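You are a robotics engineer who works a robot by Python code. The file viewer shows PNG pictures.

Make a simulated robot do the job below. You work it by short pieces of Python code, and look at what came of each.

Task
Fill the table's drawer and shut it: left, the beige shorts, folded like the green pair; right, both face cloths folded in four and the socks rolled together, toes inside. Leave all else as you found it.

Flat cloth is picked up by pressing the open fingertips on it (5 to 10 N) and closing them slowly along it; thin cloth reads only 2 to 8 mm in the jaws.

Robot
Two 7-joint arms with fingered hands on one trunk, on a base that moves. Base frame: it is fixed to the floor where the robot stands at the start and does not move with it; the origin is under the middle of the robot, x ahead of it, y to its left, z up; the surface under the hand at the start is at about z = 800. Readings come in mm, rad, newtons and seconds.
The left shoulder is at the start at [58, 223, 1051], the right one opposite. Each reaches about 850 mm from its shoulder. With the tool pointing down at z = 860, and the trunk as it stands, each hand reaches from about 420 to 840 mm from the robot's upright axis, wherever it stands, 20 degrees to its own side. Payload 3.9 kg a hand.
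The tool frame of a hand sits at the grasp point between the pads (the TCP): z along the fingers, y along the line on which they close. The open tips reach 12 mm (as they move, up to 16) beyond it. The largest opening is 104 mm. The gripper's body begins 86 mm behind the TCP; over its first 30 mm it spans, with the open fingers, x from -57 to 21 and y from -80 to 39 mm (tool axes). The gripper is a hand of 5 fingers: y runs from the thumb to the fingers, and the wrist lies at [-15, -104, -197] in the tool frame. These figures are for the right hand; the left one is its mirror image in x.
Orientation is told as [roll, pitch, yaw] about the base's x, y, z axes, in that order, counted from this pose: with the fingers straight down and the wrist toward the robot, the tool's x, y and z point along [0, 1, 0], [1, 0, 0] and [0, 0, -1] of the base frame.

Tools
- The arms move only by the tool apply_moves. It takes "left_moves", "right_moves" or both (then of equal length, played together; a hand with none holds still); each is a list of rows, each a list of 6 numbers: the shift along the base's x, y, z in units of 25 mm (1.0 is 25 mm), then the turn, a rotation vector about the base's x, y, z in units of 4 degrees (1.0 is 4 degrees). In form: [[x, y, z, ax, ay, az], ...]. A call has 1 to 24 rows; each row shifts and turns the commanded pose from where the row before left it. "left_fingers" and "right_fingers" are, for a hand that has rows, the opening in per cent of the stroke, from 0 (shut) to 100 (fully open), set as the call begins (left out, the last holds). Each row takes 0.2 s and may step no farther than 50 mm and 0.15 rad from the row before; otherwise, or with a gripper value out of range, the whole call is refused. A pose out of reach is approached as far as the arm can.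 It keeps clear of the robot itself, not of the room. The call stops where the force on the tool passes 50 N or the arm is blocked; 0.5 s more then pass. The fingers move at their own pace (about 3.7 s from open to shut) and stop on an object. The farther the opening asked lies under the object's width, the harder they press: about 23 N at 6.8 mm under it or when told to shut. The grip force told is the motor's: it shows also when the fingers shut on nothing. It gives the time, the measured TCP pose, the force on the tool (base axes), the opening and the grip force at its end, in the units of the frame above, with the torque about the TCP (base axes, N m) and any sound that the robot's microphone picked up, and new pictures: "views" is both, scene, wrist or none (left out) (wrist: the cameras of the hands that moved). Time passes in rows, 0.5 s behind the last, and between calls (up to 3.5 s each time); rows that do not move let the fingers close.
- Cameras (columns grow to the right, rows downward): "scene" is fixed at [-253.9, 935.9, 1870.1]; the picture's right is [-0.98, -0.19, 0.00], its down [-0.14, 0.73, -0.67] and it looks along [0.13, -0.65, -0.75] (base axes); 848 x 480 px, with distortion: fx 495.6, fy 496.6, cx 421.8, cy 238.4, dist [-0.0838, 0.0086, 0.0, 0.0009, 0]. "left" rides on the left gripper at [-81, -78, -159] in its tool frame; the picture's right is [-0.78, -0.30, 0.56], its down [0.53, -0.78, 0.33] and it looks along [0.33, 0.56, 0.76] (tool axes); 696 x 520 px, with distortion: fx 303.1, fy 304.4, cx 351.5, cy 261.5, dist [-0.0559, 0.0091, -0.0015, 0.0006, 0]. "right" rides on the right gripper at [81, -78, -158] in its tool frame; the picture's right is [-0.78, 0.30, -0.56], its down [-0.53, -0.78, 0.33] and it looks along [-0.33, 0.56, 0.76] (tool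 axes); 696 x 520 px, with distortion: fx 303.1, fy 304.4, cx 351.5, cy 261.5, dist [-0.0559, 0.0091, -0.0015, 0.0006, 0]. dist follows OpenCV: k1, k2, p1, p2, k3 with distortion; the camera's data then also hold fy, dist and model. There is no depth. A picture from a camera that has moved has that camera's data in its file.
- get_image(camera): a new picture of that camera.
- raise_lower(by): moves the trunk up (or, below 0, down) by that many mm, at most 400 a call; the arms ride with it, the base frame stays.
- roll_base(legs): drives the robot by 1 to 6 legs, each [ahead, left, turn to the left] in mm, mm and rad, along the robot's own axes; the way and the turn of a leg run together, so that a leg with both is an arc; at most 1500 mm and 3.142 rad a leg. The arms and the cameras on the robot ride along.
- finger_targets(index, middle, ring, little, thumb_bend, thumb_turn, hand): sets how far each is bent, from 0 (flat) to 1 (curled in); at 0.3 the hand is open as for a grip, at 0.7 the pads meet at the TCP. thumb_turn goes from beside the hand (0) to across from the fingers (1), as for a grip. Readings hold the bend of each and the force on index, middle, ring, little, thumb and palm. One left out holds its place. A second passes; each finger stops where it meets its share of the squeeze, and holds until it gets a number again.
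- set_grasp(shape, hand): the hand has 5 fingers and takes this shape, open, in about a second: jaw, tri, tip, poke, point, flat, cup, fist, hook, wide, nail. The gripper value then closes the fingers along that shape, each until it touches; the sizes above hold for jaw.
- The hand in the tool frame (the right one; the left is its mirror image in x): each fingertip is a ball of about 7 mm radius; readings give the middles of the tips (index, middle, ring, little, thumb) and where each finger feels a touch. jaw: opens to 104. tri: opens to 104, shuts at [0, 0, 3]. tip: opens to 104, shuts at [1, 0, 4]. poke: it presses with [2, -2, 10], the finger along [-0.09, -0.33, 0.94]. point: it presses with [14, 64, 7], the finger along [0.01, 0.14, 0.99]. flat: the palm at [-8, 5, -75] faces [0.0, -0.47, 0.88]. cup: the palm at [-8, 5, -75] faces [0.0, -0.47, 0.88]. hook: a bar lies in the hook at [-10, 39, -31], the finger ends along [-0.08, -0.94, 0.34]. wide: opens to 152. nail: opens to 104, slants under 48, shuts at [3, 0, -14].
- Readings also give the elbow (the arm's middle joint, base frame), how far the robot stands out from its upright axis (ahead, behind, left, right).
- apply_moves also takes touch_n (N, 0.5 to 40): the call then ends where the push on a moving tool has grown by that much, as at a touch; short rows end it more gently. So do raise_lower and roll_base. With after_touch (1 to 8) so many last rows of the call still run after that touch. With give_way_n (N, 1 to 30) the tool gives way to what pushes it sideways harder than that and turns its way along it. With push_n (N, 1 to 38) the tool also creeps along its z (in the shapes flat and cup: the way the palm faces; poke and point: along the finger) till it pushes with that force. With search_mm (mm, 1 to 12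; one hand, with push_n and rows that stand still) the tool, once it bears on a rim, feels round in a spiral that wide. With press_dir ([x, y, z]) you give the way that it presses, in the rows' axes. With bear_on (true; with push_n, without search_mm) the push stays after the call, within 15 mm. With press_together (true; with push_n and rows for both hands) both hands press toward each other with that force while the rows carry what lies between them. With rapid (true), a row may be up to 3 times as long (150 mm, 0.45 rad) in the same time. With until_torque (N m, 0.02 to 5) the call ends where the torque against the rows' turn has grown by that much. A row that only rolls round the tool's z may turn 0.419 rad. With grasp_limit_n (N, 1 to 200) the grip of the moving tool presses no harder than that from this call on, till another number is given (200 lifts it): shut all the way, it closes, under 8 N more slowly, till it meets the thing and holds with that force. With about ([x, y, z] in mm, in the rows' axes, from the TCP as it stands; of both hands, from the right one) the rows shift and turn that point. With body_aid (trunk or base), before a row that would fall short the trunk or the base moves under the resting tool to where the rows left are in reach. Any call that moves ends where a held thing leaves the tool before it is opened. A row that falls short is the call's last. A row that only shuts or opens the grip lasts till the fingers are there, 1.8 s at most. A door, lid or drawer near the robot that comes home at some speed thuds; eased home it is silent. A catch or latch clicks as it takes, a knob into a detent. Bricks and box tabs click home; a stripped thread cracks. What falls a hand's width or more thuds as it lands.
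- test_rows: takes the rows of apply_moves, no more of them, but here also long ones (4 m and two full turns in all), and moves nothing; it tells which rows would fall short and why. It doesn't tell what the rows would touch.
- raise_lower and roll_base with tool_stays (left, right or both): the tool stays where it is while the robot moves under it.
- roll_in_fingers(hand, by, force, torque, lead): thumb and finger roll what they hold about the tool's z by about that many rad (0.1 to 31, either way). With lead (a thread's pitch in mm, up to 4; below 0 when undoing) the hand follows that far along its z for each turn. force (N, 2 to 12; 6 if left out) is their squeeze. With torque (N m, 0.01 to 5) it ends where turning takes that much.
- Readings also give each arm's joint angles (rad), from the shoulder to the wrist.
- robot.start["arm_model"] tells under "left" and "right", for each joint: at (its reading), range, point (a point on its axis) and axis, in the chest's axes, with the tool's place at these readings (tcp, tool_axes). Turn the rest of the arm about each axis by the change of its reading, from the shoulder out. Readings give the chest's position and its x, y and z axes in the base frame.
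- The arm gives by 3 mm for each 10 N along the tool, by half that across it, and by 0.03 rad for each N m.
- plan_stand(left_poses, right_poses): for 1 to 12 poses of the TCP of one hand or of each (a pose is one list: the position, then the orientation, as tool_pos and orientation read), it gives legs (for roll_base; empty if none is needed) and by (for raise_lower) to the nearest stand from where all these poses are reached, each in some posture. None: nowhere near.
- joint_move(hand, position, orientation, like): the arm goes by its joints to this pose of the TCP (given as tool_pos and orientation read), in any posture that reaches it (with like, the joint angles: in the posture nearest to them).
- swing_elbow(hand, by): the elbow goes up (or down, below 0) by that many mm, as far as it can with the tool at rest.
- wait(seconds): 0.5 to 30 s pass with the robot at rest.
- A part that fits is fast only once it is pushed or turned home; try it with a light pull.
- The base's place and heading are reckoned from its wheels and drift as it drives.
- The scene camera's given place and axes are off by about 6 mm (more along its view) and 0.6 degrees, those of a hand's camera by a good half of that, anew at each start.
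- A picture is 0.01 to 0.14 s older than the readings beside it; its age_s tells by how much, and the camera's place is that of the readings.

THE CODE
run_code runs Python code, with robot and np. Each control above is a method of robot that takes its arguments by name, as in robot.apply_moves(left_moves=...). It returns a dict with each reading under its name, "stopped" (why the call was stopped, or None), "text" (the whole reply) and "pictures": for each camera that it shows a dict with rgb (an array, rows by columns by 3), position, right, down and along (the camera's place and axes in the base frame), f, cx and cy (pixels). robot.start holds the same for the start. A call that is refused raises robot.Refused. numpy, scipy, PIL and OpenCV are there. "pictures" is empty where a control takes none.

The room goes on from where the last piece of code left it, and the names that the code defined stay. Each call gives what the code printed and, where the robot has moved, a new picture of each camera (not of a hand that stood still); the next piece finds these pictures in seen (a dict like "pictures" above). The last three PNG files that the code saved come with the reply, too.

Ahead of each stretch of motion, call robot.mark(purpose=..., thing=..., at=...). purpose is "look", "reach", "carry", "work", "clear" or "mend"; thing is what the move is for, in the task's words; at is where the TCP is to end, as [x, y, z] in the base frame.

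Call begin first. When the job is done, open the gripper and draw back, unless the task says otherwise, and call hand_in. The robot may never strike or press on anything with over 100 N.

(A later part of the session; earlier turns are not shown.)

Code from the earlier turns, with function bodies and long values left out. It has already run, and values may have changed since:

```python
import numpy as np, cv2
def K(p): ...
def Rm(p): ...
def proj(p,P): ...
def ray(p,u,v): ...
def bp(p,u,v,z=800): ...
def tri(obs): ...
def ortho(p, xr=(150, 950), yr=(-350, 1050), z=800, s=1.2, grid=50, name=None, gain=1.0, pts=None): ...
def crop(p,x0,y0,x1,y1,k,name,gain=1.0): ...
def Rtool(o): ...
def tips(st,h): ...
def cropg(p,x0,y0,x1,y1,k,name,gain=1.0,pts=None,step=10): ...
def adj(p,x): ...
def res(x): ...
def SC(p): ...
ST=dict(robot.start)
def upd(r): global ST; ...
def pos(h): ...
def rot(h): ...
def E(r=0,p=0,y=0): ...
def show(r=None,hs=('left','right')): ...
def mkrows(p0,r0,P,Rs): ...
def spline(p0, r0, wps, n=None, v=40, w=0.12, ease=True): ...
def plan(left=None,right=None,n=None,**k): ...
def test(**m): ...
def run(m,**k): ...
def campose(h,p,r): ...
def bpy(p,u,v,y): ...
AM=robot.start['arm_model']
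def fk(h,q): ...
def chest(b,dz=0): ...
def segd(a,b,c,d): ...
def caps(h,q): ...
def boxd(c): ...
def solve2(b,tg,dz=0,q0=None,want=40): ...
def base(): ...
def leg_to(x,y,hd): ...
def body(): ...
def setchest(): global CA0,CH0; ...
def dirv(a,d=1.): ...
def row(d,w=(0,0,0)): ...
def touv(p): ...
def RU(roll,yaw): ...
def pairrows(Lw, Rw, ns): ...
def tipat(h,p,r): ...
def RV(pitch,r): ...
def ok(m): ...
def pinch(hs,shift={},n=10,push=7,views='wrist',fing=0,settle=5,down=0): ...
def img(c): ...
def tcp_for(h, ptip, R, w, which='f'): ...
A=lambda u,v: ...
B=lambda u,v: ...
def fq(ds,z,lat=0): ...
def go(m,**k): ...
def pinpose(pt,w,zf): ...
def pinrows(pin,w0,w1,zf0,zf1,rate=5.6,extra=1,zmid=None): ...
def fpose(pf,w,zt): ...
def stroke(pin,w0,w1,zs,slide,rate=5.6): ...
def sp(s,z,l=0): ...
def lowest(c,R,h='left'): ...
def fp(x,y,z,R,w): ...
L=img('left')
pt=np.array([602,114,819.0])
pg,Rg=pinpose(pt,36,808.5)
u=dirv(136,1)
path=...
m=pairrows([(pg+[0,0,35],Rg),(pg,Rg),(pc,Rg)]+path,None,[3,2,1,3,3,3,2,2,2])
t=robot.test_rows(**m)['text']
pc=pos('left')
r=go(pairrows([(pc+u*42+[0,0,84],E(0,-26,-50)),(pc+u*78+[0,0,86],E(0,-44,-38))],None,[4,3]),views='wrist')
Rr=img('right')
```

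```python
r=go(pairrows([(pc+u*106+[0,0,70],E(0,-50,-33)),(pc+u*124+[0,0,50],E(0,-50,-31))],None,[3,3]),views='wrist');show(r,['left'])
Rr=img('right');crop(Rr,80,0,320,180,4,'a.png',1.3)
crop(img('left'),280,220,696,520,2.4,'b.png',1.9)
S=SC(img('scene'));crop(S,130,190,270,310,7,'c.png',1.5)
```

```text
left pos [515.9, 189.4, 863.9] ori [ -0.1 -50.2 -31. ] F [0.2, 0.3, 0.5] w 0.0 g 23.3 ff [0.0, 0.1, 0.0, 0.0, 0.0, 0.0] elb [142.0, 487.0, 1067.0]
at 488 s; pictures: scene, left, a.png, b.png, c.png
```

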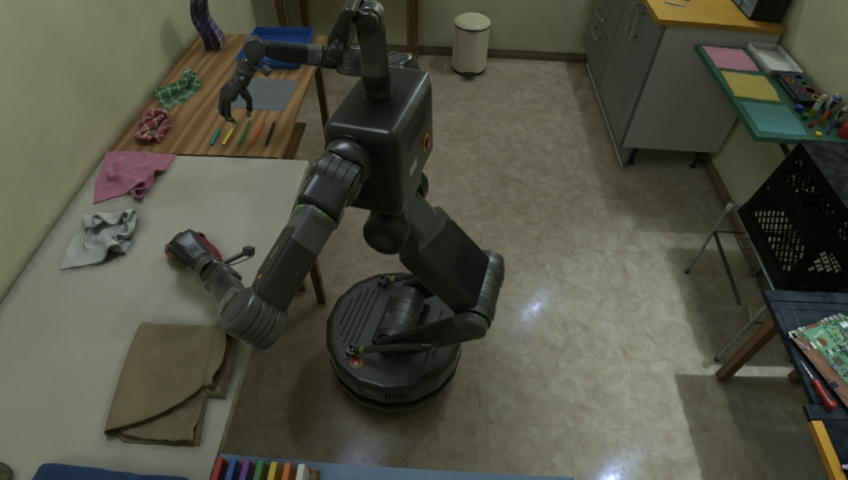

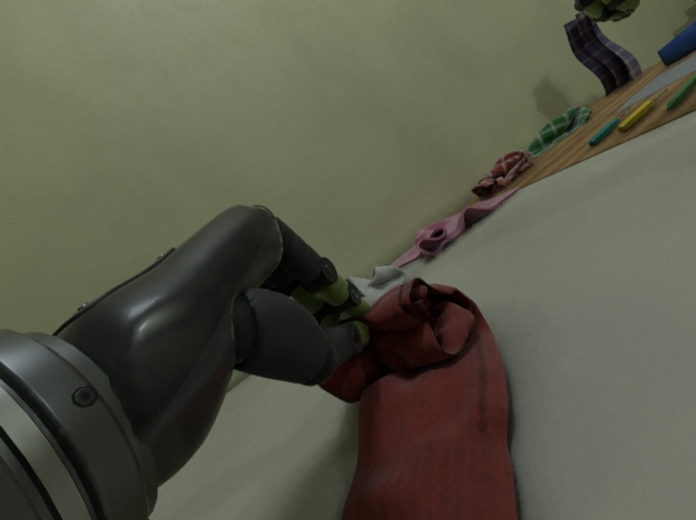

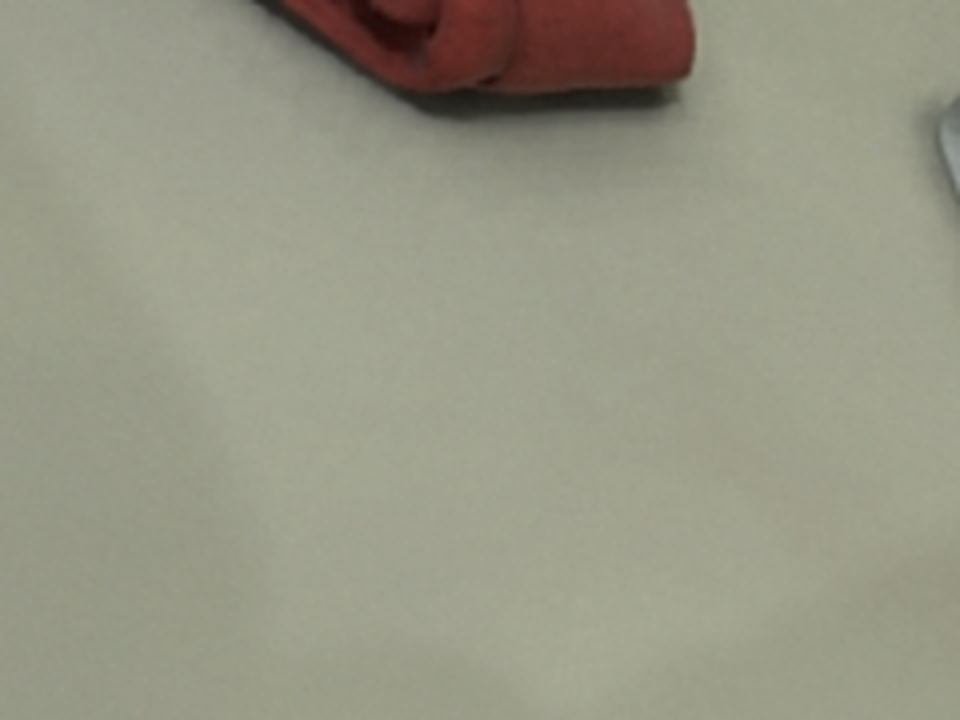

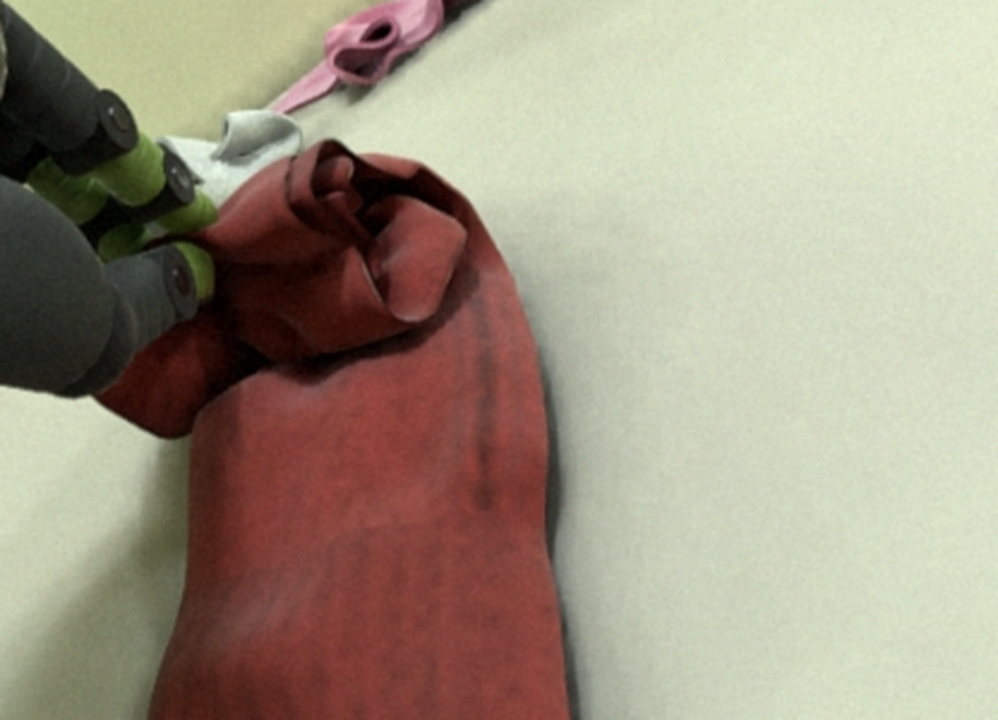

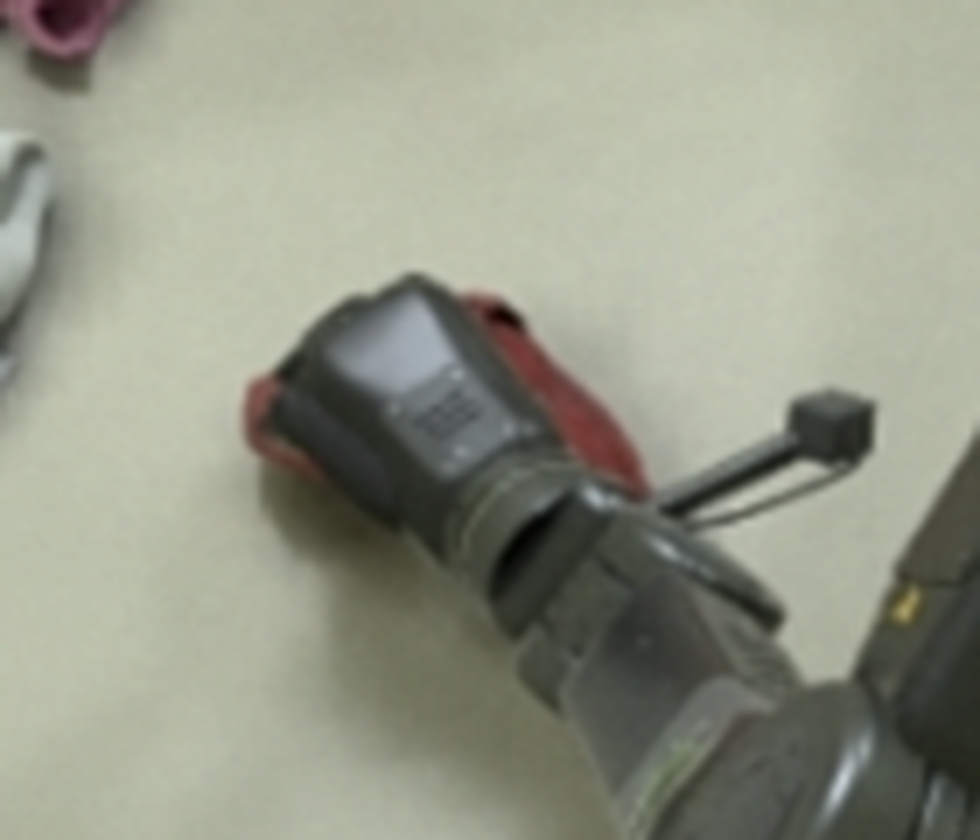

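```python
r=go(pairrows([(np.array([499,191,851.]),E(0,-48,-30)),(np.array([492,193,837.]),E(0,-42,-30))],None,[3,2]),views='wrist');show(r,['left'])
Rr=img('right');crop(Rr,80,0,320,180,4,'a.png',1.3)
crop(img('left'),280,220,696,520,2.4,'b.png',1.9)
S=SC(img('scene'));crop(S,130,190,270,310,7,'c.png',1.5)
```

```text
left pos [491.9, 193.3, 837.4] ori [  0.3 -41.8 -29.8] F [0.7, 0.6, 1.5] w 0.0 g 23.3 ff [0.0, 0.0, 0.0, 0.1, 0.1, 0.0] elb [136.0, 491.0, 1077.0]
at 490 s; pictures: scene, left, a.png, b.png, c.png
```

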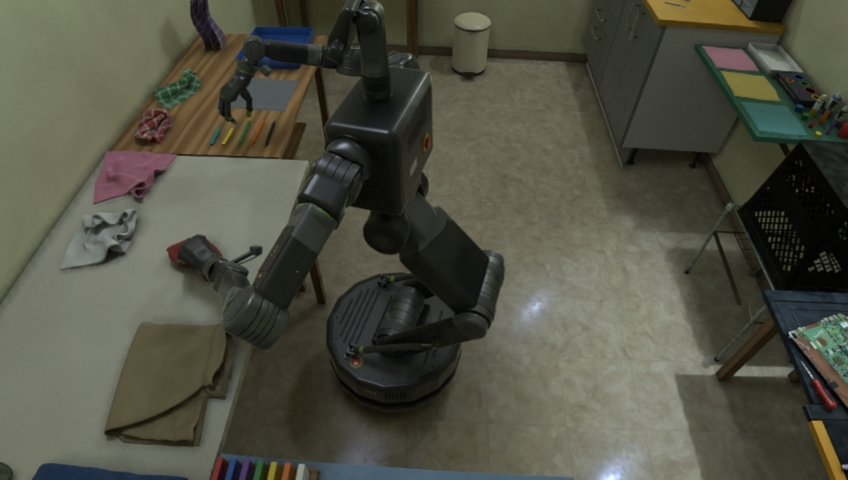

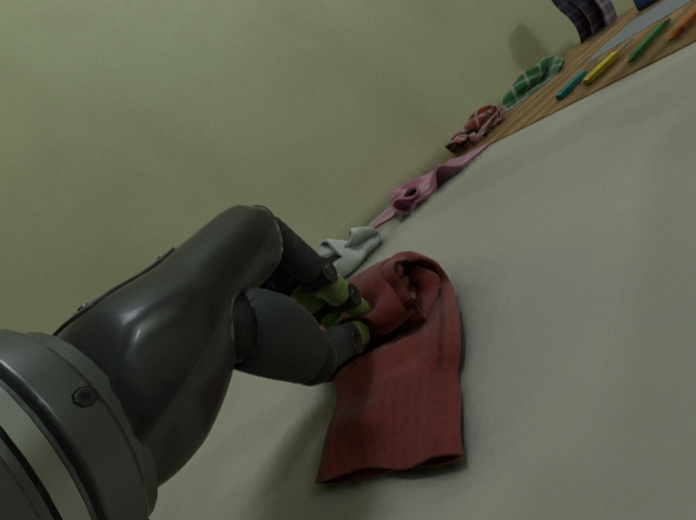

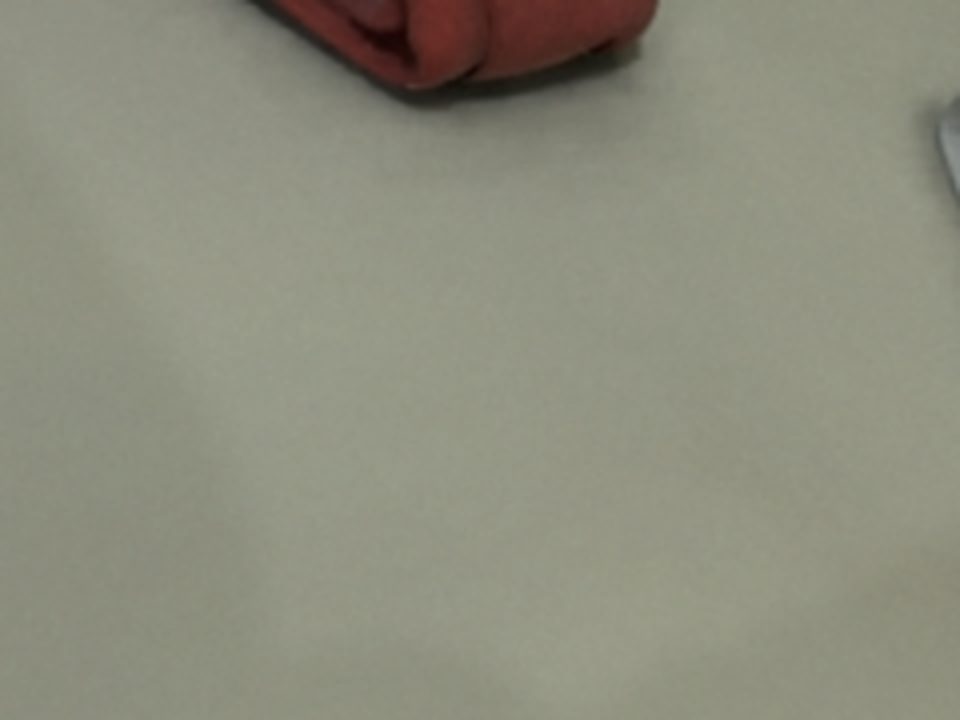

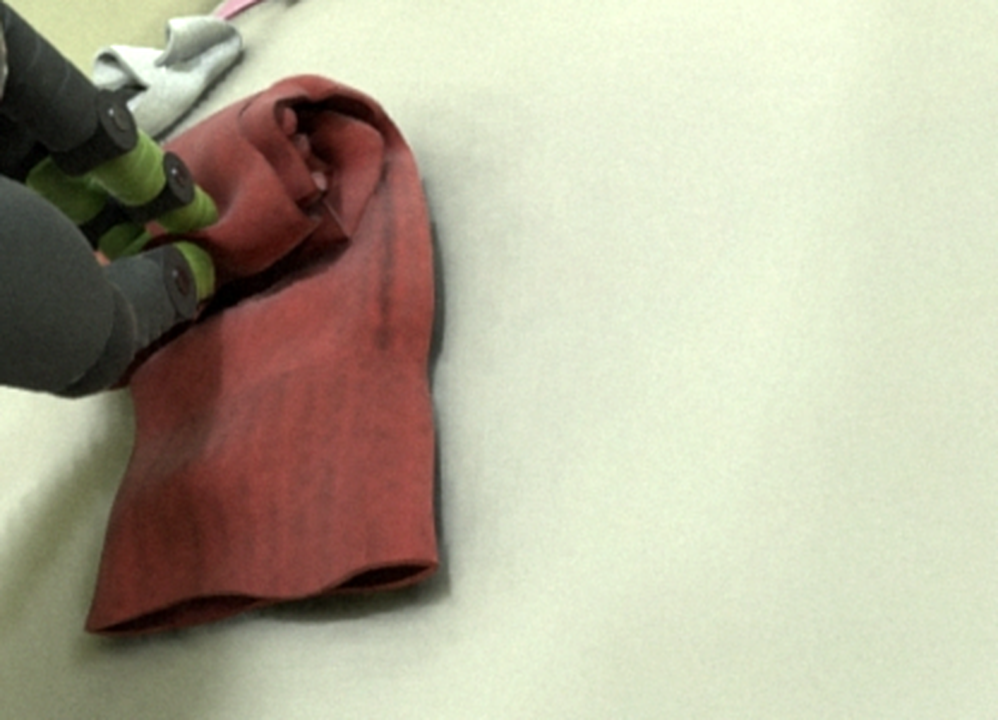

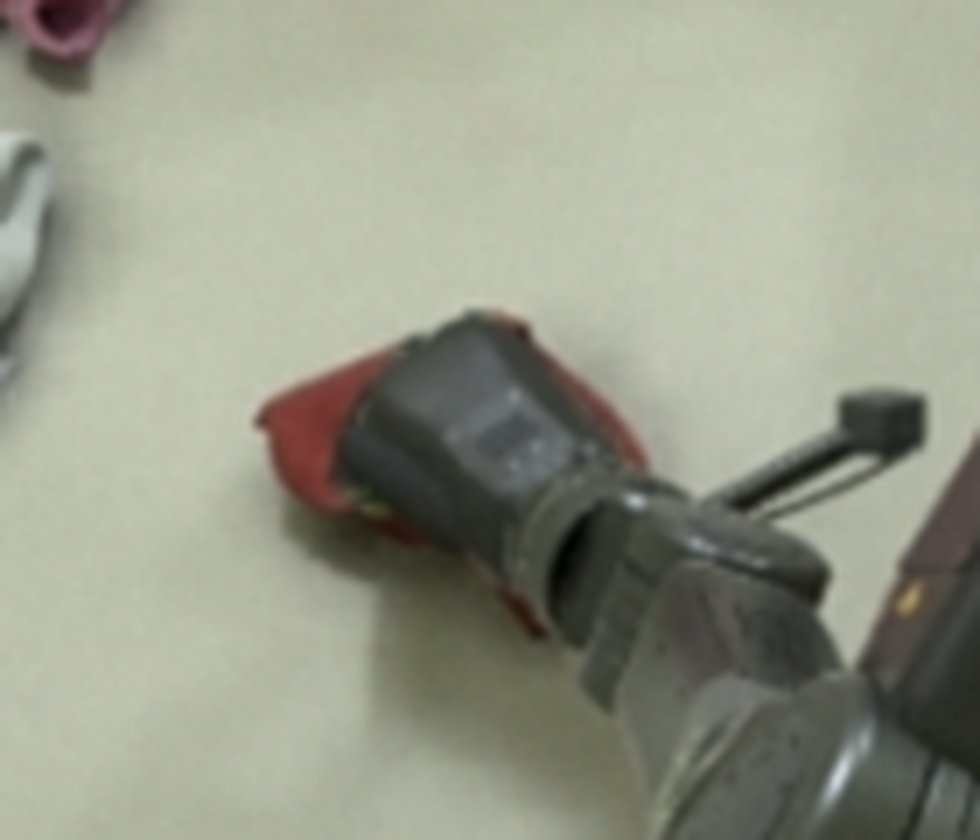

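```python
YA=-30
pf=pos('left')+Rtool(rot('left').as_euler('xyz'))@np.array([0,5,3.5]);print(pf)
W=[]
for w,zt,dz in [(3,832,0),(9,835,0),(15,839,1),(21,845,4)]:
    W.append(fpose(pf+[0,0,dz],w,zt))
p5=W[-1][0]+[14,-10,55]
W.append((p5,E(0,10,-38)))
for p,R in W: print(p.round(),R.as_euler('xyz',degrees=True).round())
robot.mark(purpose='clear',thing='socks',at=[float(a) for a in p5])
m=pairrows(W,None,[3,2,2,1,4])
r=go(m,left_fingers=40,views='wrist');show(r,['left'])
L=img('left');Rr=img('right');crop(Rr,80,0,320,180,4,'a.png',1.3)
ortho(L,(360,660),(40,320),820,3,name='b.png',gain=1.6)
crop(L,280,180,560,460,3.4,'c.png',1.8)
```

```text
[497.16820879 190.30379014 838.12021012]
[489. 195. 838.] [  0. -22. -30.]
[487. 196. 840.] [  0.  -9. -30.]
[485. 198. 842.] [  0.  -1. -30.]
[482. 199. 847.] [  0.   4. -30.]
[496. 189. 902.] [  0.  10. -38.]
Traceback (most recent call last):
  File "code165", line 11, in <module>
    r=go(m,left_fingers=40,views='wrist');show(r,['left'])
  File "code84", line 15, in go
    if 'fall short' in t: raise RuntimeError(t[:700])
                          ^^^^^^^^^^^^^^^^^^^^^^^^^^^
RuntimeError: left hand would fall short: row 4, 5, 6, 7, 8, 9, 10, 11, 12 (row 4: joint 3, 5 at its end (1 is at the shoulder); short by 2.0 mm and 0.07 rad; another posture of the arm reaches the last pose; with body_aid the robot looks for a place from which the rows are in reach)
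left fingertips at the last pose, as now bent (base frame): [[496.0, 181.0, 896.0], [504.0, 198.0, 898.0], [514.0, 209.0, 902.0], [526.0, 218.0, 913.0], [490.0, 194.0, 901.0]]
at 490 s; pictures: scene
```

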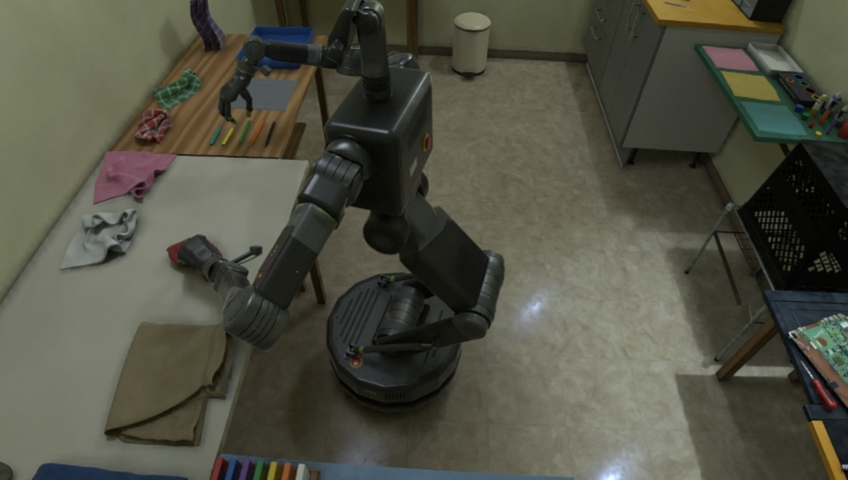

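```python
print(ST['left_joint angles'])
am=robot.start['arm_model']['left']
print([j['range'] for j in am['joints']] if isinstance(am,dict) and 'joints' in am else am)
for yaws,pits in [([-33,-38,-44,-48,-52],[-26,-14,-5,2,6]),([-30,-30,-32,-35,-45],[-28,-20,-15,-10,0]),([-30,-30,-30,-30,-30],[-28,-20,-18,-18,-18])]:
    W2=[(p,E(0,pt_,y)) for (p,_),y,pt_ in zip(W,yaws,pits)]
    print(robot.test_rows(**pairrows(W2,None,[3,2,2,1,4]))['text'][:250])
```

```text
[0.323, 1.346, -1.005, 1.993, 1.843, 0.459, -0.716]
{'at': [0.69813, 1.01351, -0.3173, 2.04884, 0.87598, -1.48196, 0.56793], 'range': [[-1.15192, 2.96706], [-0.40143, 2.56563], [-2.56563, 2.56563], [0.03491, 2.51327], [-2.86234, 2.86234], [-2.00713, 2.00713], [-3.00197, 3.00197]], 'point': [[38.0, 152.8, 0.5], [38.0, 222.3, 0.5], [71.4, 305.8, -39.2], [167.5, 497.2, -123.6], [243.7, 458.7, -73.9], [375.3, 348.3, 39.1], [415.4, 348.3, 1.4]], 'axis': [[0.0001, -1.0, -0.0007], [0.7648, -0.0003, 0.6442], [-0.3406, -0.849, 0.404], [0.2808, -0.5019, -0.8181], [-0.64, 0.5372, -0.5493], [-0.3696, -0.842, -0.3929], [-0.7278, -0.0005, 0.6858]], 'slides': [False, False, False, False, False, False, False], 'tcp': [511.5, 333.4, -137.8], 'tool_axes': [[0.0008, 1.0, 0.0016], [0.9857, -0.0011, 0.1685], [0.1685, 0.0015, -0.9857]]}
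left hand would fall short: row 5, 6, 7, 8, 9, 10, 11, 12 (row 5: joint 3, 5 at its end (1 is at the shoulder); short by 3.0 mm and 0.07 rad; another posture of the arm reaches the last pose; with body_aid the robot looks for a place from which the r
left hand would fall short: row 5, 8, 9, 10, 11, 12 (row 5: joint 5 at its end (1 is at the shoulder); short by 1.0 mm and 0.052 rad; another posture of the arm reaches the last pose; with body_aid the robot looks for a place from which the rows are 
left hand would fall short: row 9, 10, 11, 12 (row 9: joint 3, 5 at its end (1 is at the shoulder); short by 10.0 mm and 0.0 rad; another posture of the arm reaches the last pose; with body_aid the robot looks for a place from which the rows are in r
at 490 s; pictures: scene
```

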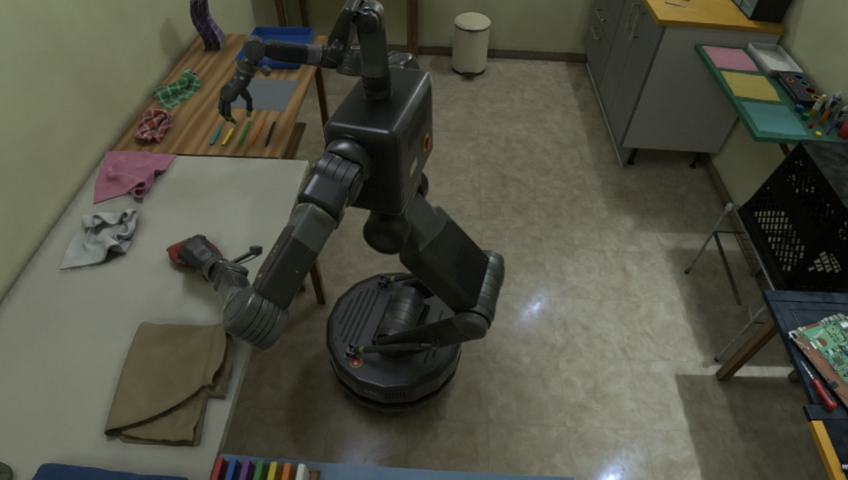

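```python
setchest()
q=np.array(ST['left_joint angles'])
c,A_=chest(np.r_[base()[:2],np.degrees(base()[2])],0)
P_,t_,R_=fk('left',q)
print((P_@A_.T+c).round(),(A_@t_+c).round())
fa=P_[5]-P_[3];fa=A_@fa/np.linalg.norm(fa)
ha=np.array(AM['left']['tool_axes'])@np.array(AM['left']['axis'][6]);print('j7 axis in tool',ha.round(2))
def azel(v): return round(float(np.degrees(np.arctan2(v[1],v[0])))),round(float(np.degrees(np.arcsin(v[2]/np.linalg.norm(v)))))
print('forearm',azel(fa),'hand',azel(-Rtool(ST['left_orientation'])@ha))
j5ax=A_@(np.array(P_[5])-P_[4]);print('j5 axis',azel(j5ax))
for ro in (-12,-6,0,6,12):
  for dy in (-20,-10,0,10):
    W2=[(p,E(ro*k,pt_,-30+dy*k)) for (p,_),k,pt_ in zip(W,[.6,1,1,1,.5],[-24,-12,-4,2,8])]
    t=robot.test_rows(**pairrows(W2,None,[3,2,2,1,4]))['text']
    print(ro,dy,t[:110].split('\n')[0])
```

```text
[[  49.  115. 1160.]
 [  58.  183. 1160.]
 [  77.  278. 1139.]
 [ 135.  492. 1077.]
 [ 199.  443. 1019.]
 [ 316.  309.  916.]
 [ 363.  283.  906.]] [491. 193. 839.]
j7 axis in tool [ 0.  -0.6 -0.8]
forearm (-45, -32) hand (-30, -11)
j5 axis (-49, -30)
-12 -20 every row is in reach
-12 -10 every row is in reach
-12 0 left hand would fall short: row 5, 6, 7, 8, 9, 10, 11, 12 (row 5: joint 3, 5 at its end (1 is at the shoulder)
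-12 10 left hand would fall short: row 5, 6, 7, 8, 9, 10, 11, 12 (row 5: joint 3, 5 at its end (1 is at the shoulder)
-6 -20 every row is in reach
-6 -10 left hand would fall short: row 5, 6, 7, 8, 9, 10, 11, 12 (row 5: joint 3, 5 at its end (1 is at the shoulder)
-6 0 left hand would fall short: row 5, 6, 7, 8, 9, 10, 11, 12 (row 5: joint 3, 5 at its end (1 is at the shoulder)
-6 10 left hand would fall short: row 4, 6, 7, 8, 9, 10, 11, 12 (row 4: joint 5 at its end (1 is at the shoulder); s
0 -20 every row is in reach
0 -10 left hand would fall short: row 5, 6, 7, 8, 9, 10, 11, 12 (row 5: joint 3, 5 at its end (1 is at the shoulder)
0 0 left hand would fall short: row 5, 6, 7, 8, 9, 10, 11, 12 (row 5: joint 3, 5 at its end (1 is at the shoulder)
0 10 left hand would fall short: row 5, 6, 7, 8, 9, 10, 11, 12 (row 5: joint 3, 5 at its end (1 is at the shoulder)
6 -20 left hand would fall short: row 5, 6, 7, 8, 9, 10, 11, 12 (row 5: joint 3, 5 at its end (1 is at the shoulder)
6 -10 left hand would fall short: row 5, 6, 7, 8, 9, 10, 11, 12 (row 5: joint 3, 5 at its end (1 is at the shoulder)
6 0 left hand would fall short: row 5, 6, 7, 8, 9, 10, 11, 12 (row 5: joint 3, 5 at its end (1 is at the shoulder)
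6 10 left hand would fall short: row 4, 5, 6, 7, 8, 9, 10, 11, 12 (row 4: joint 3, 5 at its end (1 is at the should
12 -20 left hand would fall short: row 5, 6, 7, 8, 9, 10, 11, 12 (row 5: joint 3, 5 at its end (1 is at the shoulder)
12 -10 left hand would fall short: row 5, 6, 7, 8, 9, 10, 11, 12 (row 5: joint 3, 5 at its end (1 is at the shoulder)
12 0 left hand would fall short: row 5, 6, 7, 8, 9, 10, 11, 12 (row 5: joint 3, 5 at its end (1 is at the shoulder)
12 10 left hand would fall short: row 4, 5, 6, 7, 8, 9, 10, 11, 12 (row 4: joint 3, 5 at its end (1 is at the should
at 490 s; pictures: scene
```

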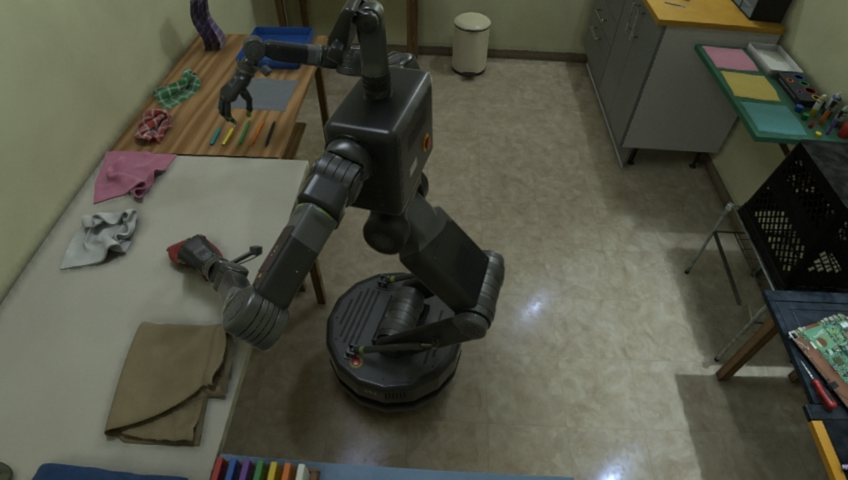

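```python
best=None
for y1,y2,ro in [(-32,-46,0),(-34,-48,0),(-32,-48,-6),(-36,-50,0),(-34,-50,-6),(-38,-50,0)]:
    W2=[]
    for w,pit,y,dz,k in [(4,-27,y1,1,.3),(12,-12,y2,3,1),(18,-2,y2-2,6,1)]:
        R=E(ro*k,pit,y);W2.append((tcp_for('left',pf+[0,0,dz],R,w,'f'),R))
    W2.append((np.array([505,182,902.]),E(0,10,-45)))
    m=pairrows(W2,None,[3,3,2,4]);t=robot.test_rows(**m)['text']
    print(y1,y2,ro,t[:60].split('\n')[0],[ (p+Rtool(R.as_euler('xyz'))@np.array([0,-w/2-8,2])).round()[2] for (p,R),w in zip(W2,[8,22,33])])
    if best is None and 'fall short' not in t: best=m
```

```text
-32 -46 0 left hand would fall short: row 6, 7, 8, 9, 10, 11, 12 (row  [np.float64(831.0), np.float64(836.0), np.float64(844.0)]
-34 -48 0 left hand would fall short: row 6, 7, 8, 9, 10, 11, 12 (row  [np.float64(831.0), np.float64(836.0), np.float64(844.0)]
-32 -48 -6 every row is in reach [np.float64(831.0), np.float64(836.0), np.float64(844.0)]
-36 -50 0 every row is in reach [np.float64(831.0), np.float64(836.0), np.float64(844.0)]
-34 -50 -6 every row is in reach [np.float64(831.0), np.float64(836.0), np.float64(844.0)]
-38 -50 0 every row is in reach [np.float64(831.0), np.float64(836.0), np.float64(844.0)]
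at 490 s; pictures: scene
```

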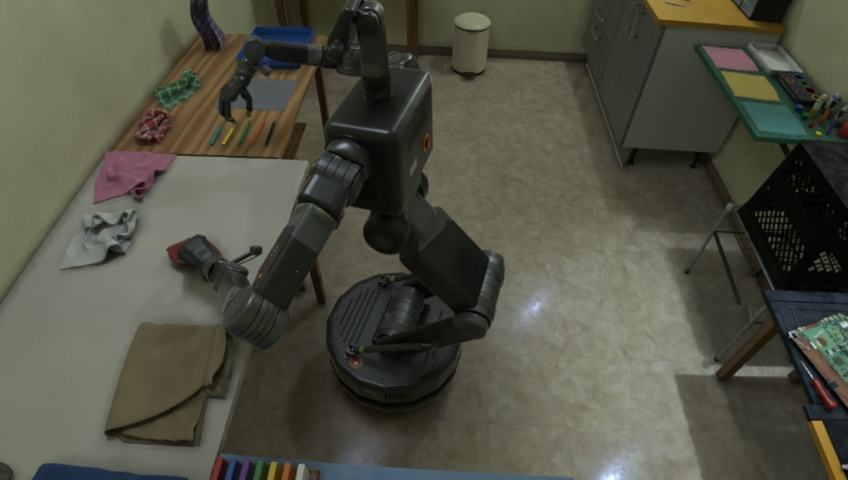

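```python
W2=[]
for w,pit,y,dz in [(4,-28,-36,1),(12,-13,-51,7),(18,-2,-53,18)]:
    R=E(0,pit,y);W2.append((tcp_for('left',pf+[0,0,dz],R,w,'f'),R))
W2.append((np.array([510,178,902.]),E(0,10,-45)))
robot.mark(purpose='clear',thing='socks',at=[510,178,902])
r=go(pairrows(W2,None,[3,3,2,4]),left_fingers=40,views='wrist');show(r,['left']);print(ST['left_joint angles'])
L=img('left');Rr=img('right');crop(Rr,80,0,320,180,4,'a.png',1.3)
ortho(L,(360,660),(40,320),820,3,name='b.png',gain=1.6)
crop(L,280,180,560,460,3.4,'c.png',1.8)
```

```text
left pos [510.2, 177.6, 902.0] ori [  0.    9.8 -45. ] F [0.0, 0.2, 0.3] w 42.4 g 0.0 ff [0.0, 0.0, 0.1, 0.0, 0.0, 0.0] elb [267.0, 425.1, 1239.0]
[2.133, 0.993, -2.398, 1.831, 1.728, -0.663, 0.047]
at 494 s; pictures: scene, left, a.png, b.png, c.png
```

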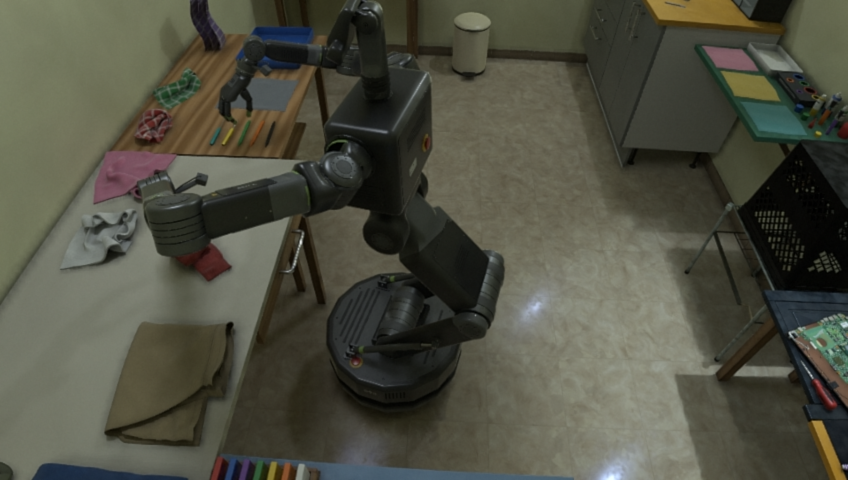

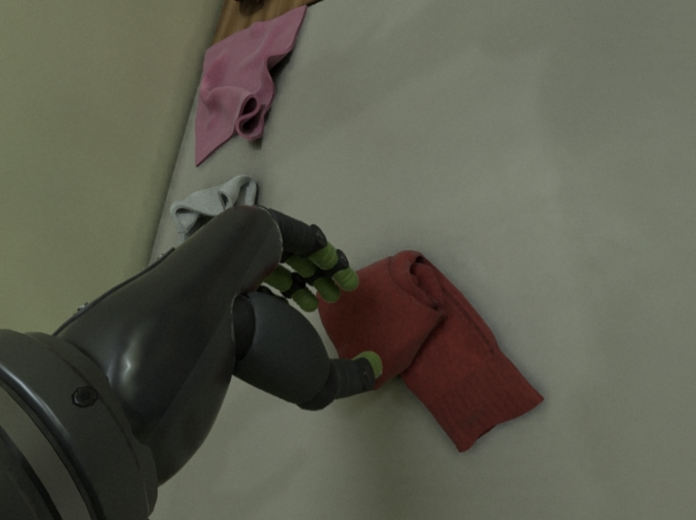

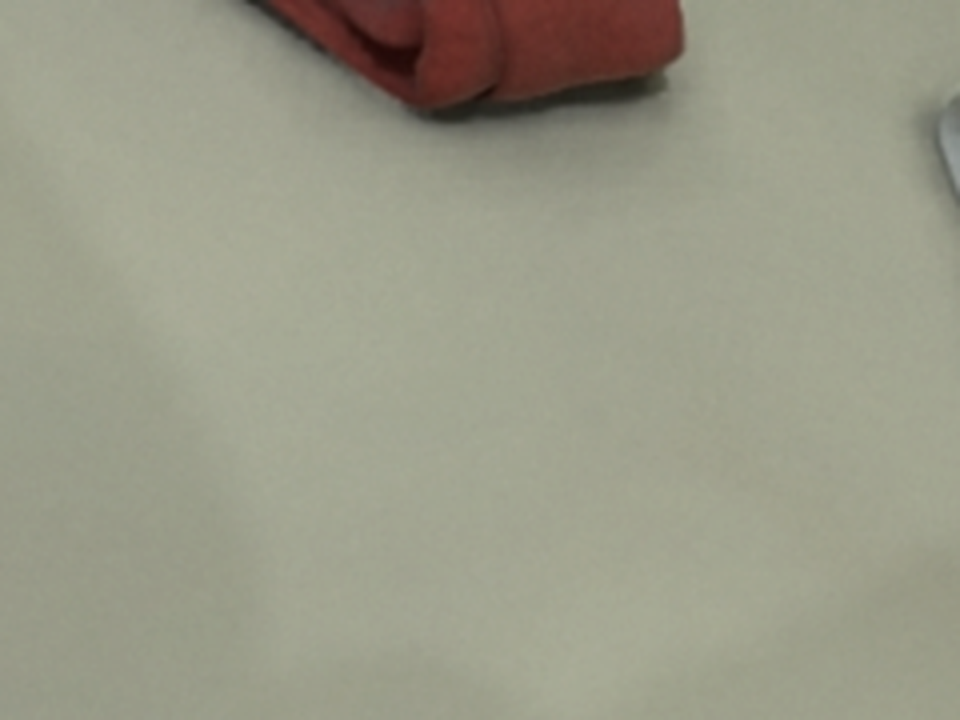

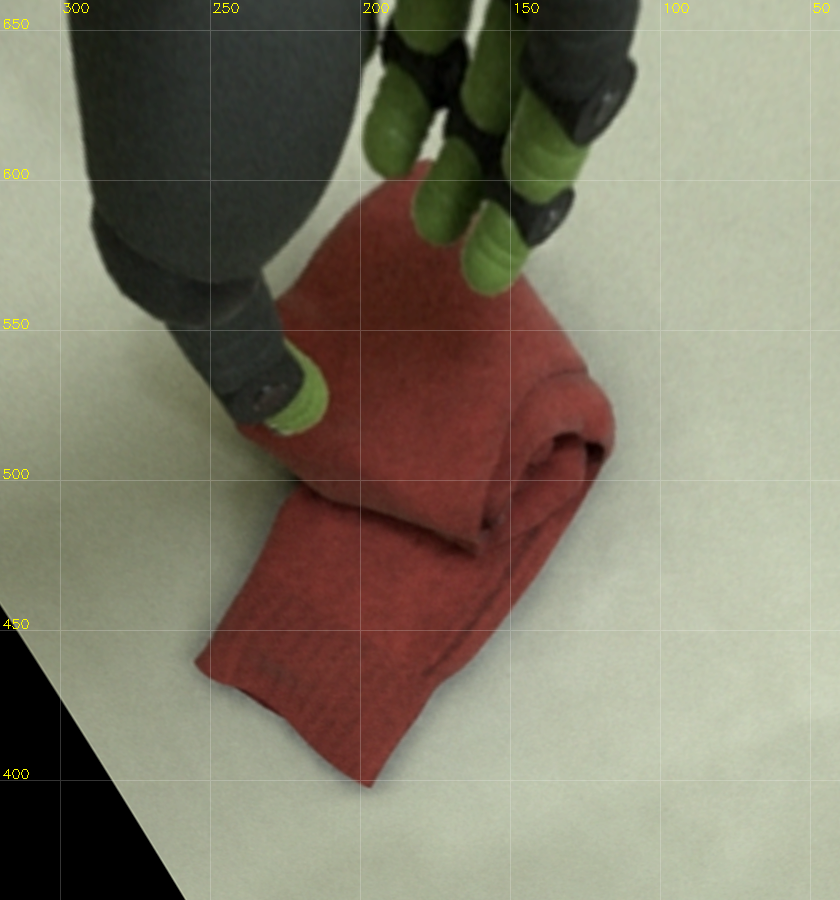

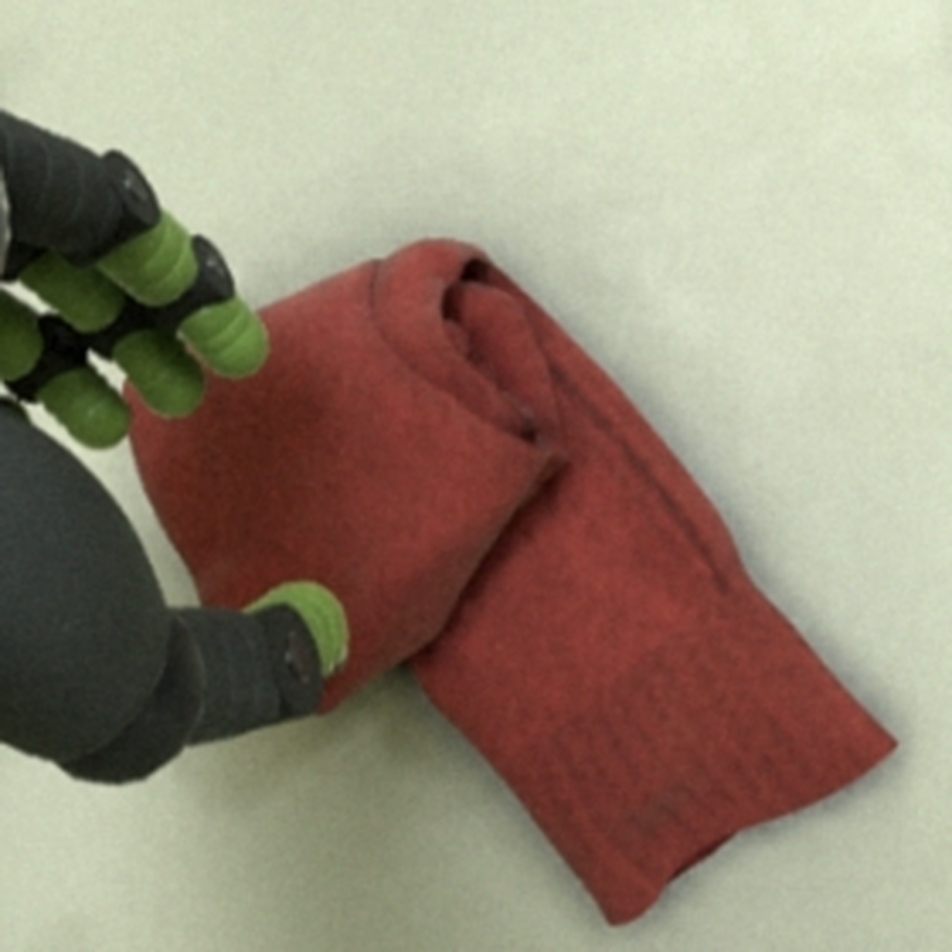

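```python
robot.mark(purpose='reach',thing='socks',at=[560,148,822])
r=upd(robot.roll_base(legs=[[-105,0,0]],tool_stays='both'));show(r);print(base(),ST['left_joint angles'])
L2=img('left');Rr=img('right')
ortho(L2,(360,660),(40,320),820,3,name='b.png',gain=1.6)
ortho(Rr,(460,660),(40,260),805,4,name='a.png',gain=1.4)
```

```text
left pos [509.9, 177.7, 901.2] ori [ -0.1   9.8 -45.1] F [0.2, 0.2, 0.3] w 42.4 g 0.1 ff [0.0, 0.1, 0.0, 0.0, 0.0, 0.0] elb [221.0, 381.0, 1216.0]
right pos [545.8, -288.9, 939.2] ori [ 0.2  0.  50.3] F [-0.2, 0.2, 0.6] w 37.8 g 0.0 ff [0.0, 0.0, 0.0, 0.0, 0.0, 0.0] elb [187.0, -382.0, 1102.0]
[-100.1    -18.9     -0.136] [1.899, 0.773, -2.196, 1.349, 2.007, -0.747, -0.272]
at 496 s; pictures: scene, b.png, a.png
```

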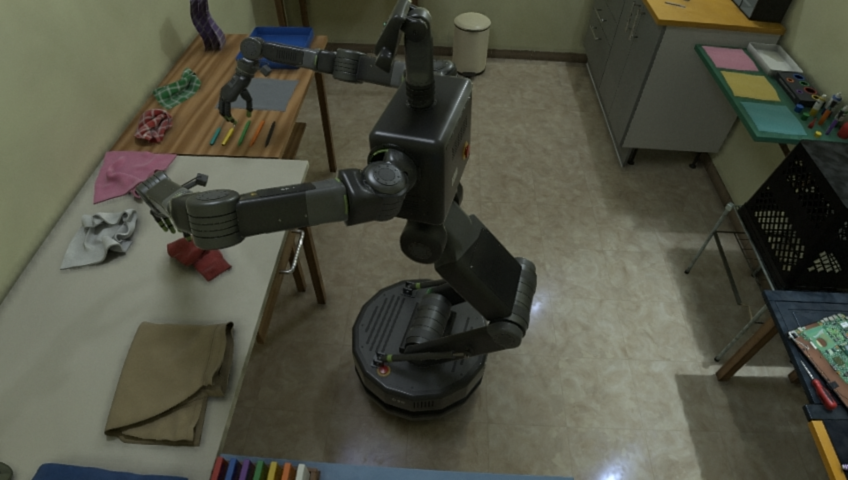

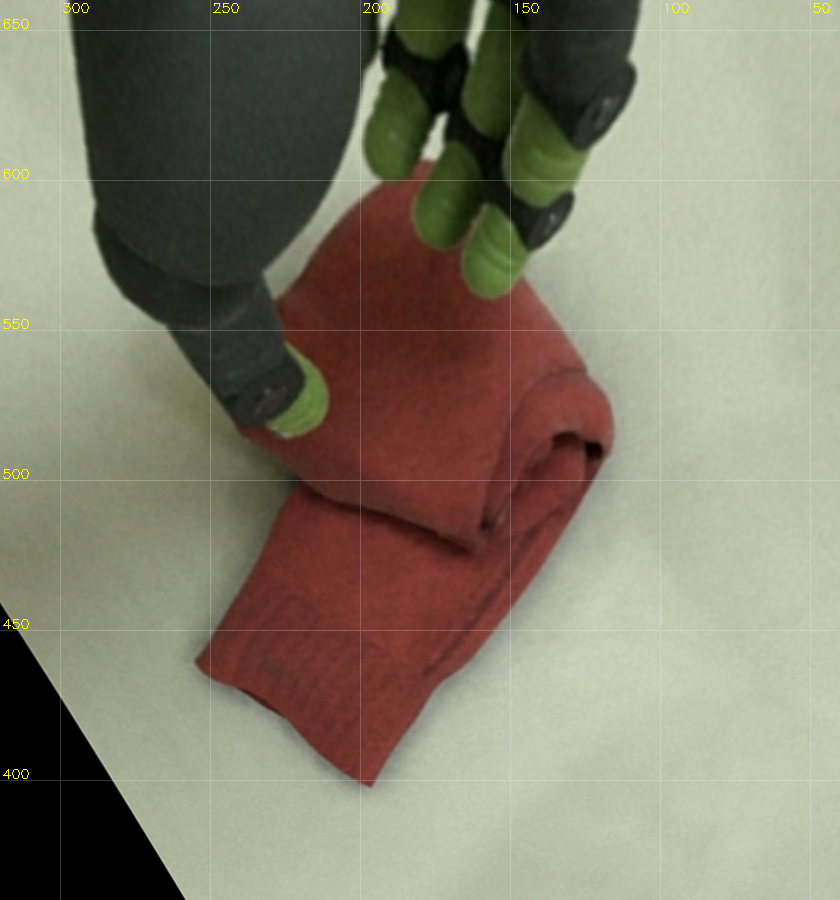

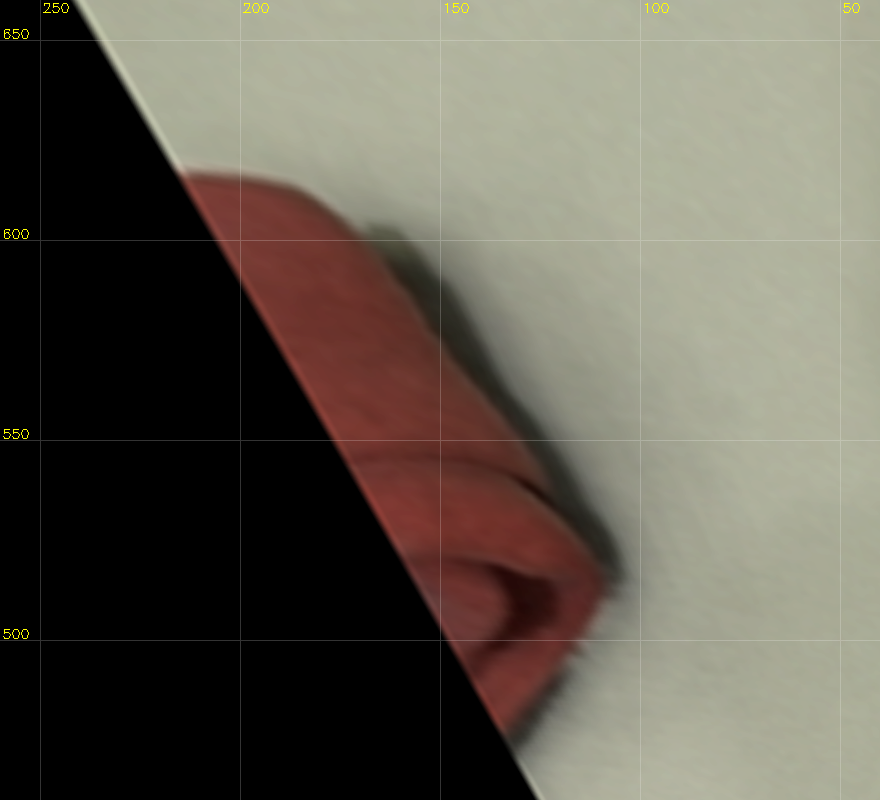

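```python
YA=-50
pt=np.array([538,165,824.0])
pg,Rg=pinpose(pt,42,808.5)
print(pg.round(1),Rg.as_euler('xyz',degrees=True).round(1))
u=dirv(153,1)
pc=pg+dirv(130,17);pc[2]=814
def path4(pc): return [(pc+u*14+[0,0,52],E(0,0,-47)),(pc+u*40+[0,0,84],E(0,-24,-40)),(pc+u*76+[0,0,88],E(0,-44,-32)),(pc+u*108+[0,0,70],E(0,-50,-27)),(pc+u*126+[0,0,48],E(0,-50,-25)),(pc+u*134+[0,0,28],E(0,-42,-25))]
path=path4(pc);pe=path[-1][0];print(pe)
for yr in (-25,-35,-45,-55):
    rel=[(pe+[0,0,2],E(0,-28,-25+(yr+25)*.3)),(pe+[-3,2,10],E(0,-12,yr)),(pe+[0,0,70],E(0,0,yr))]
    m=pairrows([(pg+[0,0,35],Rg),(pg,Rg),(pc,Rg)]+path+rel,None,[2,1,1,2,2,2,2,2,2,2,3,2])
    t=robot.test_rows(**m)['text'];print(yr,t[:200].split('\n')[0])
print(lowest(*path[-2]))
```

```text
[556.6 142.9 819.7] [ -0.   15.3 -50. ]
[426.25358044 216.71965362 842.        ]
-25 every row is in reach
-35 every row is in reach
-45 every row is in reach
-55 every row is in reach
{'wrist': (242, 318, 860), 'j6': (194, 346, 856), 'cam': (243, 212, 876), 'knI': (400, 217, 926), 'knL': (419, 274, 926), 'pipI': (431, 207, 906), 'pipL': (443, 257, 905), 'back': (337, 274, 892), 'thumb': (365, 239, 844)}
at 496 s; pictures: scene
```

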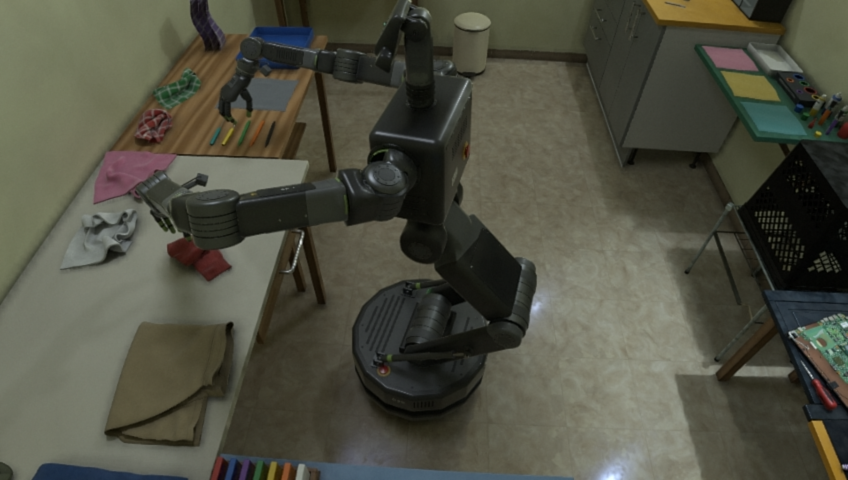

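```python
robot.mark(purpose='reach',thing='socks',at=[float(a) for a in pg])
r=go(pairrows([(pg+[-2,2,45],Rg),(pg+[0,0,2],Rg)],None,[4,4]),views='wrist');show(r,['left'])
print(tips(ST,'left').round())
Rr=img('right');crop(Rr,80,0,320,180,4,'a.png',1.3)
crop(img('left'),240,220,540,520,3,'b.png',1.9)
```

```text
left pos [555.9, 143.0, 822.6] ori [  0.3  15.2 -49.8] F [0.4, 0.0, 1.5] w 42.6 g 0.0 ff [0.0, 0.0, 0.0, 0.0, 0.0, 0.1] elb [269.0, 294.0, 1150.0]
[[569. 119. 811.]
 [582. 130. 811.]
 [595. 140. 815.]
 [610. 146. 827.]
 [538. 166. 827.]]
at 499 s; pictures: scene, left, a.png, b.png
```

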